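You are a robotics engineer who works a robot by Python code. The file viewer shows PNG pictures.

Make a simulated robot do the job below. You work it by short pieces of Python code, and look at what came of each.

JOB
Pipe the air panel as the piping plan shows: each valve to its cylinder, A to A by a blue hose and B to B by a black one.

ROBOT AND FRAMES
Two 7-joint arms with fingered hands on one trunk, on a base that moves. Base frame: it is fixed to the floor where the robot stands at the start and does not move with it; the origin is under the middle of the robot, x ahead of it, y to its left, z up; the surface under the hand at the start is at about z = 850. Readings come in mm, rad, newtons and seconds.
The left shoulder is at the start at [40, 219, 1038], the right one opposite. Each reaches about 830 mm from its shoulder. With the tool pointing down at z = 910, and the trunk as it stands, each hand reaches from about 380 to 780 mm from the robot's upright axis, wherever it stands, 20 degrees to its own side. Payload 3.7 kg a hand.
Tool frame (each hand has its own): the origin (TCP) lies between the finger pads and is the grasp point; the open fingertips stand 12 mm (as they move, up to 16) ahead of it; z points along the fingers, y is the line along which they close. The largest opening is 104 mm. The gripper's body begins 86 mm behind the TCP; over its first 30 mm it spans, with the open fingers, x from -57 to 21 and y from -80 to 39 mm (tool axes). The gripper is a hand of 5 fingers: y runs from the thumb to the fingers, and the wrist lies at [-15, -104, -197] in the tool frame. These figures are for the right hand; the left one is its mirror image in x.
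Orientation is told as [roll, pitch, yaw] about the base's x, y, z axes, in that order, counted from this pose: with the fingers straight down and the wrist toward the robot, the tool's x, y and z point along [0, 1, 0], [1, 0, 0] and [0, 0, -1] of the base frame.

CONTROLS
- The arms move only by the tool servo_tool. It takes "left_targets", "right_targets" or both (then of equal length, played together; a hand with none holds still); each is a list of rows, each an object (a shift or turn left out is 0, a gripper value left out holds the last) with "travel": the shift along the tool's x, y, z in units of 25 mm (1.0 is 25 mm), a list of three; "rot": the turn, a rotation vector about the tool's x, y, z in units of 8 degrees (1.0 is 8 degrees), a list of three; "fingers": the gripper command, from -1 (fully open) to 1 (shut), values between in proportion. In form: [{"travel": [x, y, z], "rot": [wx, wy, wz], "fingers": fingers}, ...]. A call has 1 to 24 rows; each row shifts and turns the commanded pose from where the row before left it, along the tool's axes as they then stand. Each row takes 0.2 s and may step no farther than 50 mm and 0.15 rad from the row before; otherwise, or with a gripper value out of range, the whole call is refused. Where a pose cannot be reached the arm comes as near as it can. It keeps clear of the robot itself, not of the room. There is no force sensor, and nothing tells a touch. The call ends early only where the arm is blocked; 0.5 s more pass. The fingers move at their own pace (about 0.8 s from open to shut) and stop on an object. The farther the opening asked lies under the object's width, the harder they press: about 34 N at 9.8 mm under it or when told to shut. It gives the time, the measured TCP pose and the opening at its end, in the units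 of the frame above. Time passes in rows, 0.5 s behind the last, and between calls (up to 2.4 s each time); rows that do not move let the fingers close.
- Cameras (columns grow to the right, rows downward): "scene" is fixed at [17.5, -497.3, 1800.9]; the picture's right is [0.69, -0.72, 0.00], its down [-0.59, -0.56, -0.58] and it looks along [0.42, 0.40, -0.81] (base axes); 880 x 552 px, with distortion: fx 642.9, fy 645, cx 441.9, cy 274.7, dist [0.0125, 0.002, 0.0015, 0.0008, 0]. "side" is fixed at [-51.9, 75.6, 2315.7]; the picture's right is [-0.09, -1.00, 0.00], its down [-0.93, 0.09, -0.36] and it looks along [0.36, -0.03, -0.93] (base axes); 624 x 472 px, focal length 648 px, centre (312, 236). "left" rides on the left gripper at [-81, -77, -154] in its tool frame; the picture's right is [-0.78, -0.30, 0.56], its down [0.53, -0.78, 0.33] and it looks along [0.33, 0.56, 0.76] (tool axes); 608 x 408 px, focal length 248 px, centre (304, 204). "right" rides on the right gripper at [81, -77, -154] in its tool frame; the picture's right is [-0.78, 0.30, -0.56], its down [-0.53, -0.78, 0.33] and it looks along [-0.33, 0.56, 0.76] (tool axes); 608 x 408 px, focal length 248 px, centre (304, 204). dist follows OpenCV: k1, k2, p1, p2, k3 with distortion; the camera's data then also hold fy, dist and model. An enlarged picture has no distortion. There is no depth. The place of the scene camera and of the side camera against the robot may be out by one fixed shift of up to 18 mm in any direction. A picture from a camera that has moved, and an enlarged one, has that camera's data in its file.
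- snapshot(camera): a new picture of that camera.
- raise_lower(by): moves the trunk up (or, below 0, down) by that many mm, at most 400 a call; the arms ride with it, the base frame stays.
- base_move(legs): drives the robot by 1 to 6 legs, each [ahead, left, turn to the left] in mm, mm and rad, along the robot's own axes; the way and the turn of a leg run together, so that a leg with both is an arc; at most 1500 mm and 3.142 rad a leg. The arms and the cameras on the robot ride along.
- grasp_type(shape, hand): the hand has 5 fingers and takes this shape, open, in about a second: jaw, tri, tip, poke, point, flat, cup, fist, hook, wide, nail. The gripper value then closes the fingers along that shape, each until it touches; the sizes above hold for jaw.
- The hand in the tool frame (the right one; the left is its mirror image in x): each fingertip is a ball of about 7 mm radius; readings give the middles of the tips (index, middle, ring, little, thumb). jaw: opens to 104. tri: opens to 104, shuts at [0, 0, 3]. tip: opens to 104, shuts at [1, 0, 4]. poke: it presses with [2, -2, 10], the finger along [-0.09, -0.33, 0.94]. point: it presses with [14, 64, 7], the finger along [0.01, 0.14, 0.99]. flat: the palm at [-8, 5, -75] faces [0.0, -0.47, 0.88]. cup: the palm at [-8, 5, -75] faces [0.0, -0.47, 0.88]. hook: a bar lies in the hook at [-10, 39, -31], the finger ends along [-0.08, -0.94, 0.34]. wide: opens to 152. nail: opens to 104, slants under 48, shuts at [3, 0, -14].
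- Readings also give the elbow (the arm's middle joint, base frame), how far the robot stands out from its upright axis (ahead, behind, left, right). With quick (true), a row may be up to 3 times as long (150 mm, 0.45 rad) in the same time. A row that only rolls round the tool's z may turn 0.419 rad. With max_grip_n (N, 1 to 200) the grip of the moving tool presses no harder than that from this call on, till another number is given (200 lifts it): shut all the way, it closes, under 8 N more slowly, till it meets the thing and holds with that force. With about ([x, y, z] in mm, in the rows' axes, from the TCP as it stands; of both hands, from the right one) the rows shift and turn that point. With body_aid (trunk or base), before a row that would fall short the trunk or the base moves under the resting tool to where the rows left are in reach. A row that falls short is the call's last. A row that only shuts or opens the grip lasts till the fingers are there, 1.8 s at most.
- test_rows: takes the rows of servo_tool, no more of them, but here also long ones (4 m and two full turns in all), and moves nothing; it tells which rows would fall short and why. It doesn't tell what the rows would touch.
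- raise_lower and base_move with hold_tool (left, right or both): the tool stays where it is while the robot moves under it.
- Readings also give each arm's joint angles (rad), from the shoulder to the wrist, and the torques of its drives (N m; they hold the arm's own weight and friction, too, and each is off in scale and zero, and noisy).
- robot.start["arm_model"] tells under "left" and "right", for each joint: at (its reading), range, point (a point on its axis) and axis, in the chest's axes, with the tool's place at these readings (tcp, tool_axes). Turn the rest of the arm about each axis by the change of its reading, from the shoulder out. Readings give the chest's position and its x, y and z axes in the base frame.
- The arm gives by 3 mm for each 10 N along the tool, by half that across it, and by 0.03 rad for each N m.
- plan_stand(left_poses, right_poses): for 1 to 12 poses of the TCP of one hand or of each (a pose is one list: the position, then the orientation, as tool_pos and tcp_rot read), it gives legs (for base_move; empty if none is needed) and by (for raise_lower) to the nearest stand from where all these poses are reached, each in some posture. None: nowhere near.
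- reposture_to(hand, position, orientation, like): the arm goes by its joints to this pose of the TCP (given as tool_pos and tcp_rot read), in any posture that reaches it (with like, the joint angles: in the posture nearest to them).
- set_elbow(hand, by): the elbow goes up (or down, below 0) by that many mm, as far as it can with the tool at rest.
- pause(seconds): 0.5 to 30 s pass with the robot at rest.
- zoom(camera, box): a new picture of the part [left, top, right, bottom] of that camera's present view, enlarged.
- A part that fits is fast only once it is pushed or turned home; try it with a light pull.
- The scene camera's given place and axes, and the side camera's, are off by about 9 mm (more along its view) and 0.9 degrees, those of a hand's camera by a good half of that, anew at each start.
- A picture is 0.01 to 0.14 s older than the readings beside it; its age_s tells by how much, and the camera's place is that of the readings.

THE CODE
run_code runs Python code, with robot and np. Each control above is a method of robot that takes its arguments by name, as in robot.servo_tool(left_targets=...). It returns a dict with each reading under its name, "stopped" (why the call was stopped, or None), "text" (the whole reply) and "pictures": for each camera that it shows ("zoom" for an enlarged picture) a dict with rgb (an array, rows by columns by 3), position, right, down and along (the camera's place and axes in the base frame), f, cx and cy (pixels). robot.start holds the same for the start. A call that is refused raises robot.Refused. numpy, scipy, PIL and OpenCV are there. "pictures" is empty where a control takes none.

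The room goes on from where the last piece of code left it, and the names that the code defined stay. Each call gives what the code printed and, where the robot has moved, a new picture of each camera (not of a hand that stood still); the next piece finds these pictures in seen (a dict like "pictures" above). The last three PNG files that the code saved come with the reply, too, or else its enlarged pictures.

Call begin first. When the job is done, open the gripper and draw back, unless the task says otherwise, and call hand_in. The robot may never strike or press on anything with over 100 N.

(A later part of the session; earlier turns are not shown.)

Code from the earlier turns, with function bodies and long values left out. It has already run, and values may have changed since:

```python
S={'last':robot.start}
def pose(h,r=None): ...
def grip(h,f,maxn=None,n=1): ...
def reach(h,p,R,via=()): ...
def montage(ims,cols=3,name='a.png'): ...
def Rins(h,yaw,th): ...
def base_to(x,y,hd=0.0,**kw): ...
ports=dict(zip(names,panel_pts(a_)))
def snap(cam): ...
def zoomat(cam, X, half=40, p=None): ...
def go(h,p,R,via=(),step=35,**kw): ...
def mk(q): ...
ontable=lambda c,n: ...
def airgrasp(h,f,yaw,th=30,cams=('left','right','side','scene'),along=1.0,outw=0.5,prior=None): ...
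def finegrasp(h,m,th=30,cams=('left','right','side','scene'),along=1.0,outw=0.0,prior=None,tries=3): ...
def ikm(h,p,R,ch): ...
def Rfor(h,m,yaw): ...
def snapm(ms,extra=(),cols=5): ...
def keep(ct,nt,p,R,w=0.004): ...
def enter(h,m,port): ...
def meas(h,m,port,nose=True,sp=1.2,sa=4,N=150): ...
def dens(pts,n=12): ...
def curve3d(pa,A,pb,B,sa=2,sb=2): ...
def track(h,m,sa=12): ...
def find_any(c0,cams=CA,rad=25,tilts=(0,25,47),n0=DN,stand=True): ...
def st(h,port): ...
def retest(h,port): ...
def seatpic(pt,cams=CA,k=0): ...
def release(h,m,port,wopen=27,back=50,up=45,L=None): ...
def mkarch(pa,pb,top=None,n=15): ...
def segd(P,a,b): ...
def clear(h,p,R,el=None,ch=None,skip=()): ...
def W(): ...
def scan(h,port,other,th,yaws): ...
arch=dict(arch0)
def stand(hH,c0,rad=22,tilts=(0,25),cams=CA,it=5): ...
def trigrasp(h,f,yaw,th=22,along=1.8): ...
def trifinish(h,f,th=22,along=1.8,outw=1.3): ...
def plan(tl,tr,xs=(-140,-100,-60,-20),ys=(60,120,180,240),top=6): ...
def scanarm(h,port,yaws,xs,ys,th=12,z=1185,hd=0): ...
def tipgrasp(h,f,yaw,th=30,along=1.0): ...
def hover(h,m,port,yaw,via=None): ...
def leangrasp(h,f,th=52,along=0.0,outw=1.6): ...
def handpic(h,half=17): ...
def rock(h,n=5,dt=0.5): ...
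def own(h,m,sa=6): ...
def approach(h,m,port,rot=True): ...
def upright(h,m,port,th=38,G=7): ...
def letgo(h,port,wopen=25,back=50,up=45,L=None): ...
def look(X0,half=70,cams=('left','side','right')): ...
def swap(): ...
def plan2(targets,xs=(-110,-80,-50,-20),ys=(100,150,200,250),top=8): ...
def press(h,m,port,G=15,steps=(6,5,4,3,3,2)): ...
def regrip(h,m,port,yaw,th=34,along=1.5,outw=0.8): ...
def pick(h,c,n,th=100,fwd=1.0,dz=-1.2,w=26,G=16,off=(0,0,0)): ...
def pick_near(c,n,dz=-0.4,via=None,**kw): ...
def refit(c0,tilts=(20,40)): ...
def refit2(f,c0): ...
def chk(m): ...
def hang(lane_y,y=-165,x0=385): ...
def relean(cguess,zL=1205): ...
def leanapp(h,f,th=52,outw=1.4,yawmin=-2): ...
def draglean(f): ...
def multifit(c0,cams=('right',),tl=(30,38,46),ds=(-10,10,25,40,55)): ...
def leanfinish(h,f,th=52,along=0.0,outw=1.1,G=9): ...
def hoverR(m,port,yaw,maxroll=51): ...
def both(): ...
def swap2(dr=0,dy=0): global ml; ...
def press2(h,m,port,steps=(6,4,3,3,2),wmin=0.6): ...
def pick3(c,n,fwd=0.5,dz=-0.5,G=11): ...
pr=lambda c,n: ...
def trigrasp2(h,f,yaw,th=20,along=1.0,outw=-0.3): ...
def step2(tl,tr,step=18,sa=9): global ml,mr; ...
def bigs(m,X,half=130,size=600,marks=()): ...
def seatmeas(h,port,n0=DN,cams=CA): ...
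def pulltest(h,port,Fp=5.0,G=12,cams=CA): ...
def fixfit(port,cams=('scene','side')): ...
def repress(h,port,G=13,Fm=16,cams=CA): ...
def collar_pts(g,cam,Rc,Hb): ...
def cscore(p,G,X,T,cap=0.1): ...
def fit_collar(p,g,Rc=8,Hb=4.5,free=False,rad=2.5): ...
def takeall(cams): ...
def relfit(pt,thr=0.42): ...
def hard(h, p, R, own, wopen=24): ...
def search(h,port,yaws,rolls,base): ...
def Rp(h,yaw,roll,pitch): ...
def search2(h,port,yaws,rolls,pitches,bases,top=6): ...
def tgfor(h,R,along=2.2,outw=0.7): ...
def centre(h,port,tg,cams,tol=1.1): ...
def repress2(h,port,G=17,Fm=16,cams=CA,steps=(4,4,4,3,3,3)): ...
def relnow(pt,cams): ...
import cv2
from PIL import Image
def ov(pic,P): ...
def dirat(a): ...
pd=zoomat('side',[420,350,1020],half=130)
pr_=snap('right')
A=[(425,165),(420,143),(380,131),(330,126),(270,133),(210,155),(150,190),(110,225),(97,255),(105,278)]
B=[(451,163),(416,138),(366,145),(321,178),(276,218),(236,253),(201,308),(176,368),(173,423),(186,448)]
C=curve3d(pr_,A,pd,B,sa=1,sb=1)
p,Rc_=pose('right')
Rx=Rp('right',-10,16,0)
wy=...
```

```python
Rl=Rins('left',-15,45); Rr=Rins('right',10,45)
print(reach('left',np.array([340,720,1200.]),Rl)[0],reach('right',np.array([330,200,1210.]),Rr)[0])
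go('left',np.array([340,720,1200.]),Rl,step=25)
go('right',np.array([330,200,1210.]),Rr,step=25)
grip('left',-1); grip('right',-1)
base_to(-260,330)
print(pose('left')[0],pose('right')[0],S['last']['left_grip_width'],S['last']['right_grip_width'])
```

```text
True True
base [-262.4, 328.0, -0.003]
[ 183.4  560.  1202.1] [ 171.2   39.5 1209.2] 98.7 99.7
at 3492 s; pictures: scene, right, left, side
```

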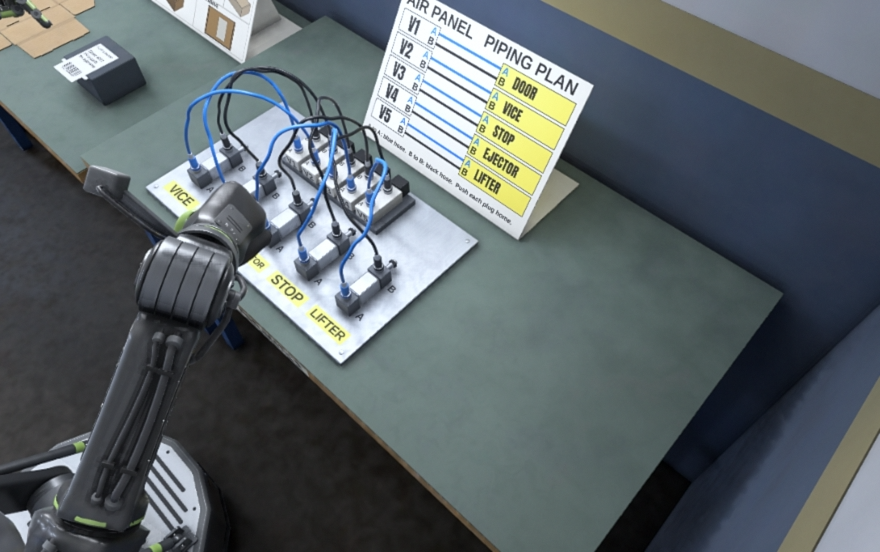

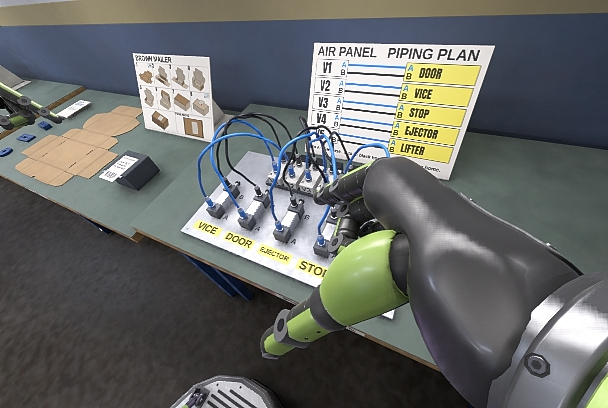

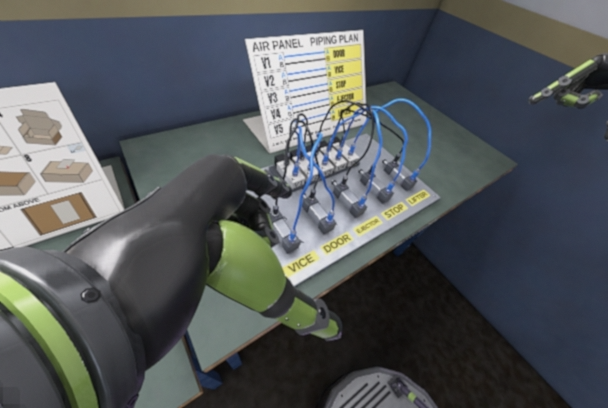

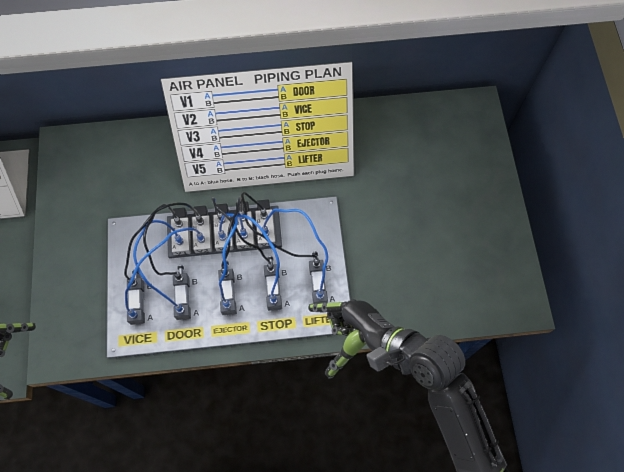

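```python
p,Rc_=pose('right')
tgt=np.array([110,170,1230.])
print(reach('right',tgt,Rc_)[0])
go('right',tgt,Rc_,step=25)
robot.pause(seconds=10)
for pt in ports:
    try: r2=fixfit(pt)
    except Exception as e_: print(pt,'err',e_)
a_=zoomat('side',[430,235,960],half=230); b_=zoomat('scene',[430,235,980],half=220); c_=zoomat('right',[430,235,980],half=220); d_=zoomat('left',[430,235,980],half=220)
Image.fromarray(cv2.resize(a_['rgb'],None,fx=1.6,fy=1.6,interpolation=cv2.INTER_CUBIC)).save('f1.png')
Image.fromarray(cv2.resize(b_['rgb'],None,fx=1.4,fy=1.4,interpolation=cv2.INTER_CUBIC)).save('f2.png')
e_=zoomat('scene',[720,120,990],half=170)
montage([c_['rgb'],d_['rgb'],cv2.resize(e_['rgb'],(650,408),interpolation=cv2.INTER_AREA)],cols=2,name='f3.png')
```

```text
True
V1A fixed cams [-0.26 -0.26 -0.2 ] n [0.009 0.013] tilt 0.9 0.38 ['scene', 'side']
V1B fixed cams [-0.26  0.01  0.28] n [-0.003 -0.007] tilt 0.4 0.37 ['scene', 'side']
V2A fixed cams [-0.18 -0.26  0.14] n [-0.011  0.016] tilt 1.1 0.37 ['scene', 'side']
V2B fixed cams [-0.12 -0.02 -0.17] n [-0.001 -0.003] tilt 0.2 0.41 ['scene', 'side']
V3A fixed cams [ 0.04 -0.12 -0.13] n [0.001 0.002] tilt 0.1 0.34 ['scene', 'side']
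V3B fixed cams [-0.02  0.04 -0.27] n [-0.023 -0.007] tilt 1.4 0.35 ['scene', 'side']
V4A fixed cams [-0.15 -0.   -0.05] n [-0.003  0.002] tilt 0.2 0.44 ['scene', 'side']
V4B fixed cams [-0.2  -0.05  0.3 ] n [-0.006  0.001] tilt 0.3 0.36 ['scene', 'side']
V5A fixed cams [-0.11 -0.04 -0.09] n [-0.     0.005] tilt 0.3 0.35 ['scene', 'side']
V5B fixed cams [ 0.05  0.11 -0.57] n [-0.005 -0.008] tilt 0.5 0.45 ['scene', 'side']
VICEA fixed cams [ 0.14  0.07 -0.56] n [-0.014 -0.008] tilt 1.0 0.4 ['scene', 'side']
VICEB fixed cams [-0.64  0.27  0.  ] n [ 0.026 -0.017] tilt 1.8 0.4 ['scene', 'side']
DOORA fixed cams [ 0.03  0.29 -0.5 ] n [-0.01  -0.026] tilt 1.6 0.41 ['scene', 'side']
DOORB fixed cams [-0.   -0.32 -0.07] n [-0.01   0.013] tilt 0.9 0.44 ['scene', 'side']
EJECTORA fixed cams [-0.34  0.07 -0.34] n [ 0.009 -0.007] tilt 0.7 0.42 ['scene', 'side']
EJECTORB fixed cams [-0.17  0.05 -0.18] n [-0.003  0.   ] tilt 0.2 0.43 ['scene', 'side']
STOPA fixed cams [ 0.08  0.19 -0.27] n [-0.022 -0.019] tilt 1.7 0.43 ['scene', 'side']
STOPB fixed cams [-0.18  0.05 -0.22] n [-0.003 -0.004] tilt 0.3 0.53 ['scene', 'side']
LIFTERA fixed cams [-0.15 -0.14 -0.27] n [-0.002  0.008] tilt 0.5 0.42 ['scene', 'side']
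LIFTERB fixed cams [-0.43 -0.05 -0.14] n [ 0.014 -0.003] tilt 0.8 0.53 ['scene', 'side']
at 3504 s; pictures: scene, right, side, f1.png, f2.png, f3.png
```

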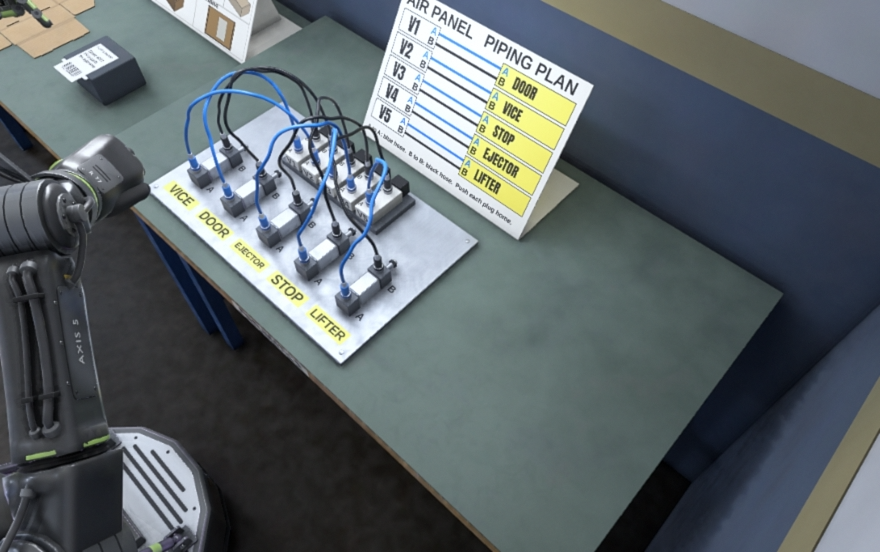

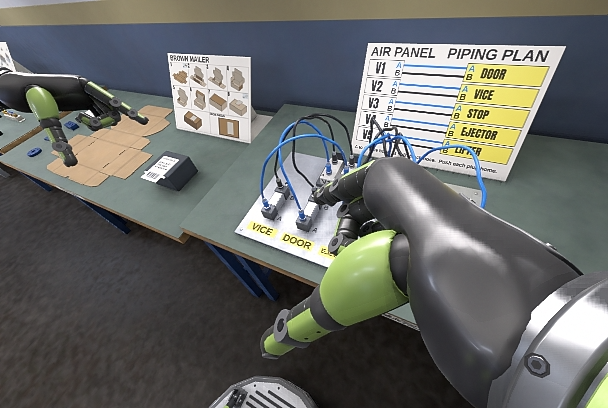

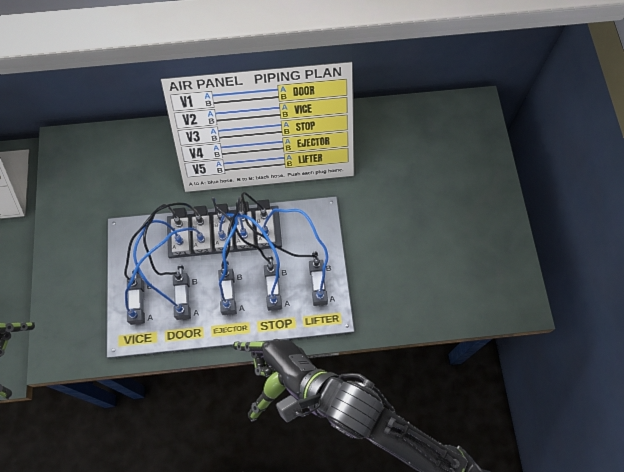

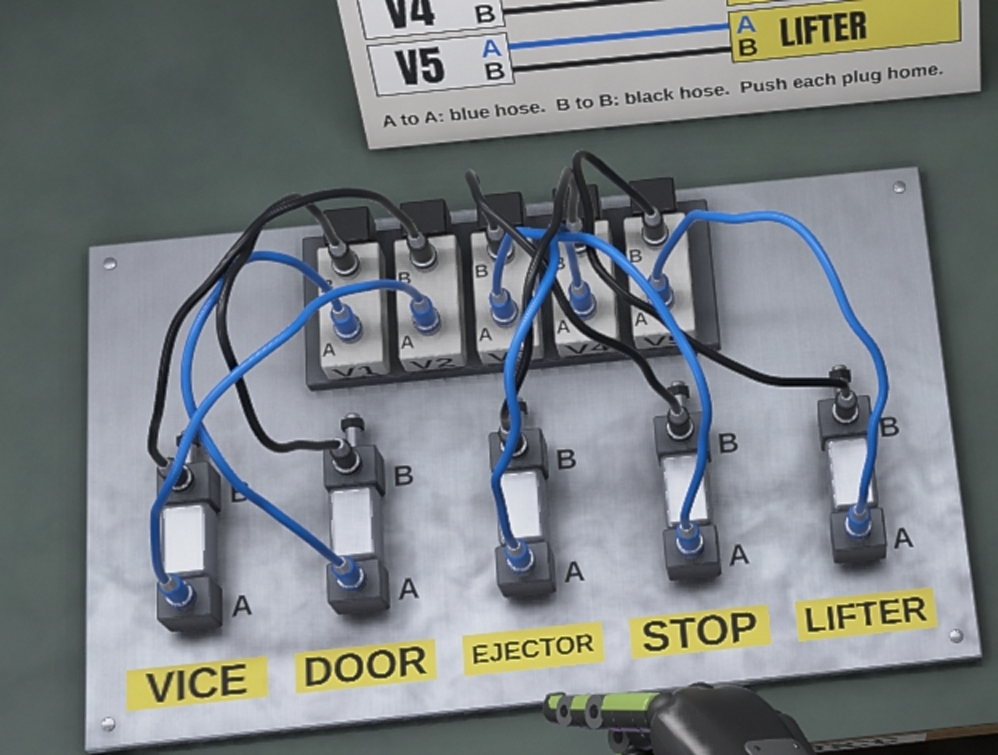

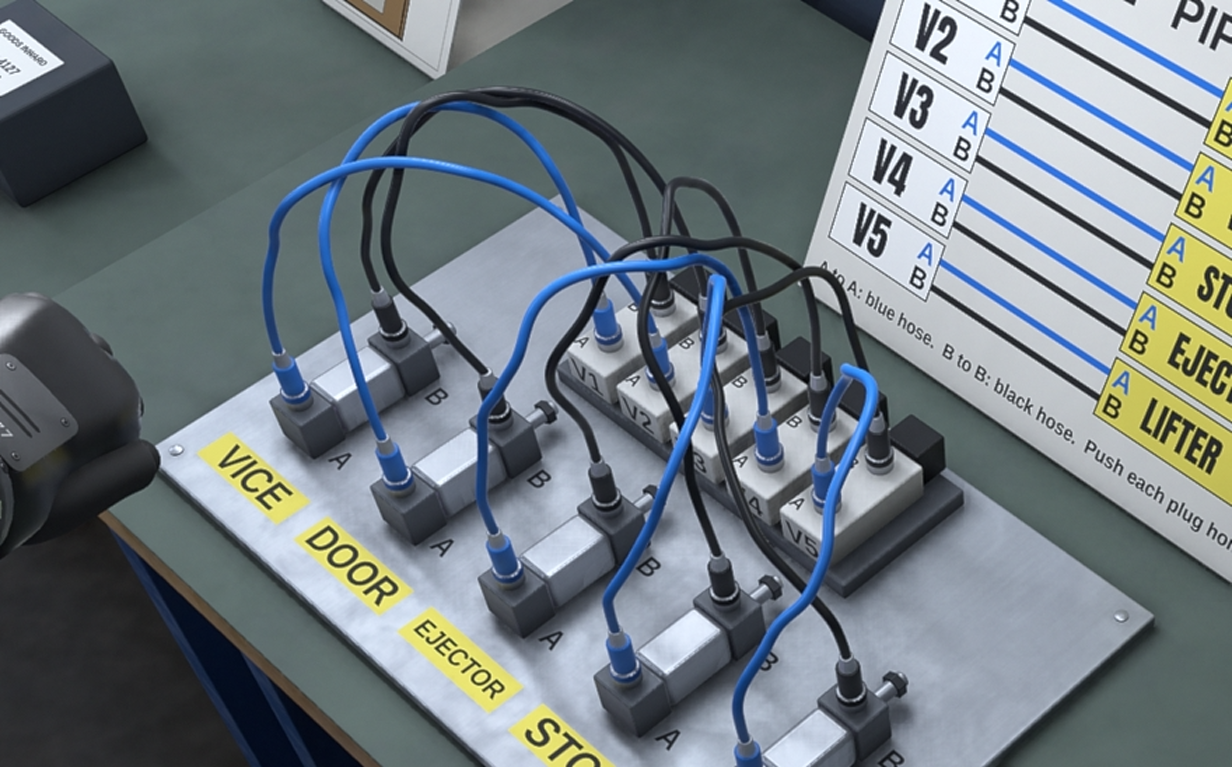

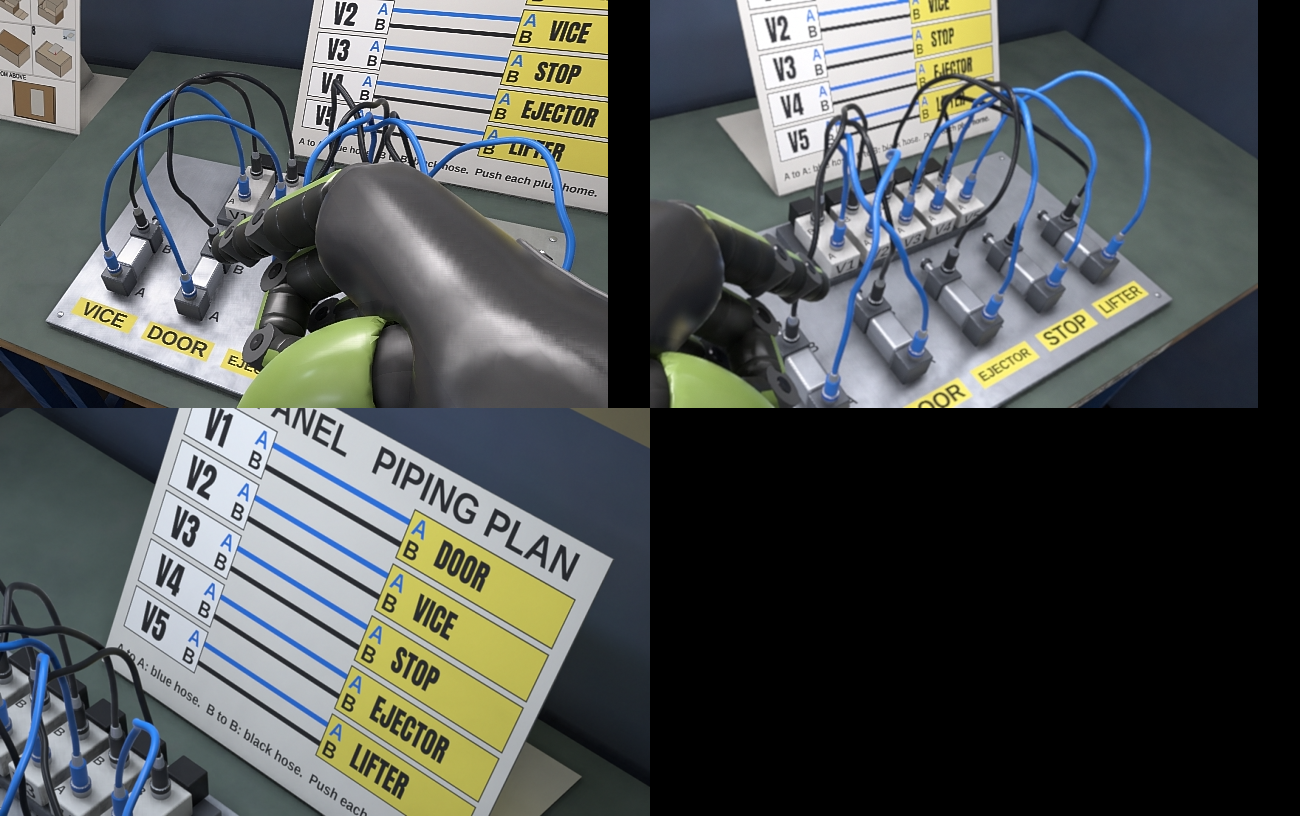

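Request:
hand_in()

```text
Handed in.
```

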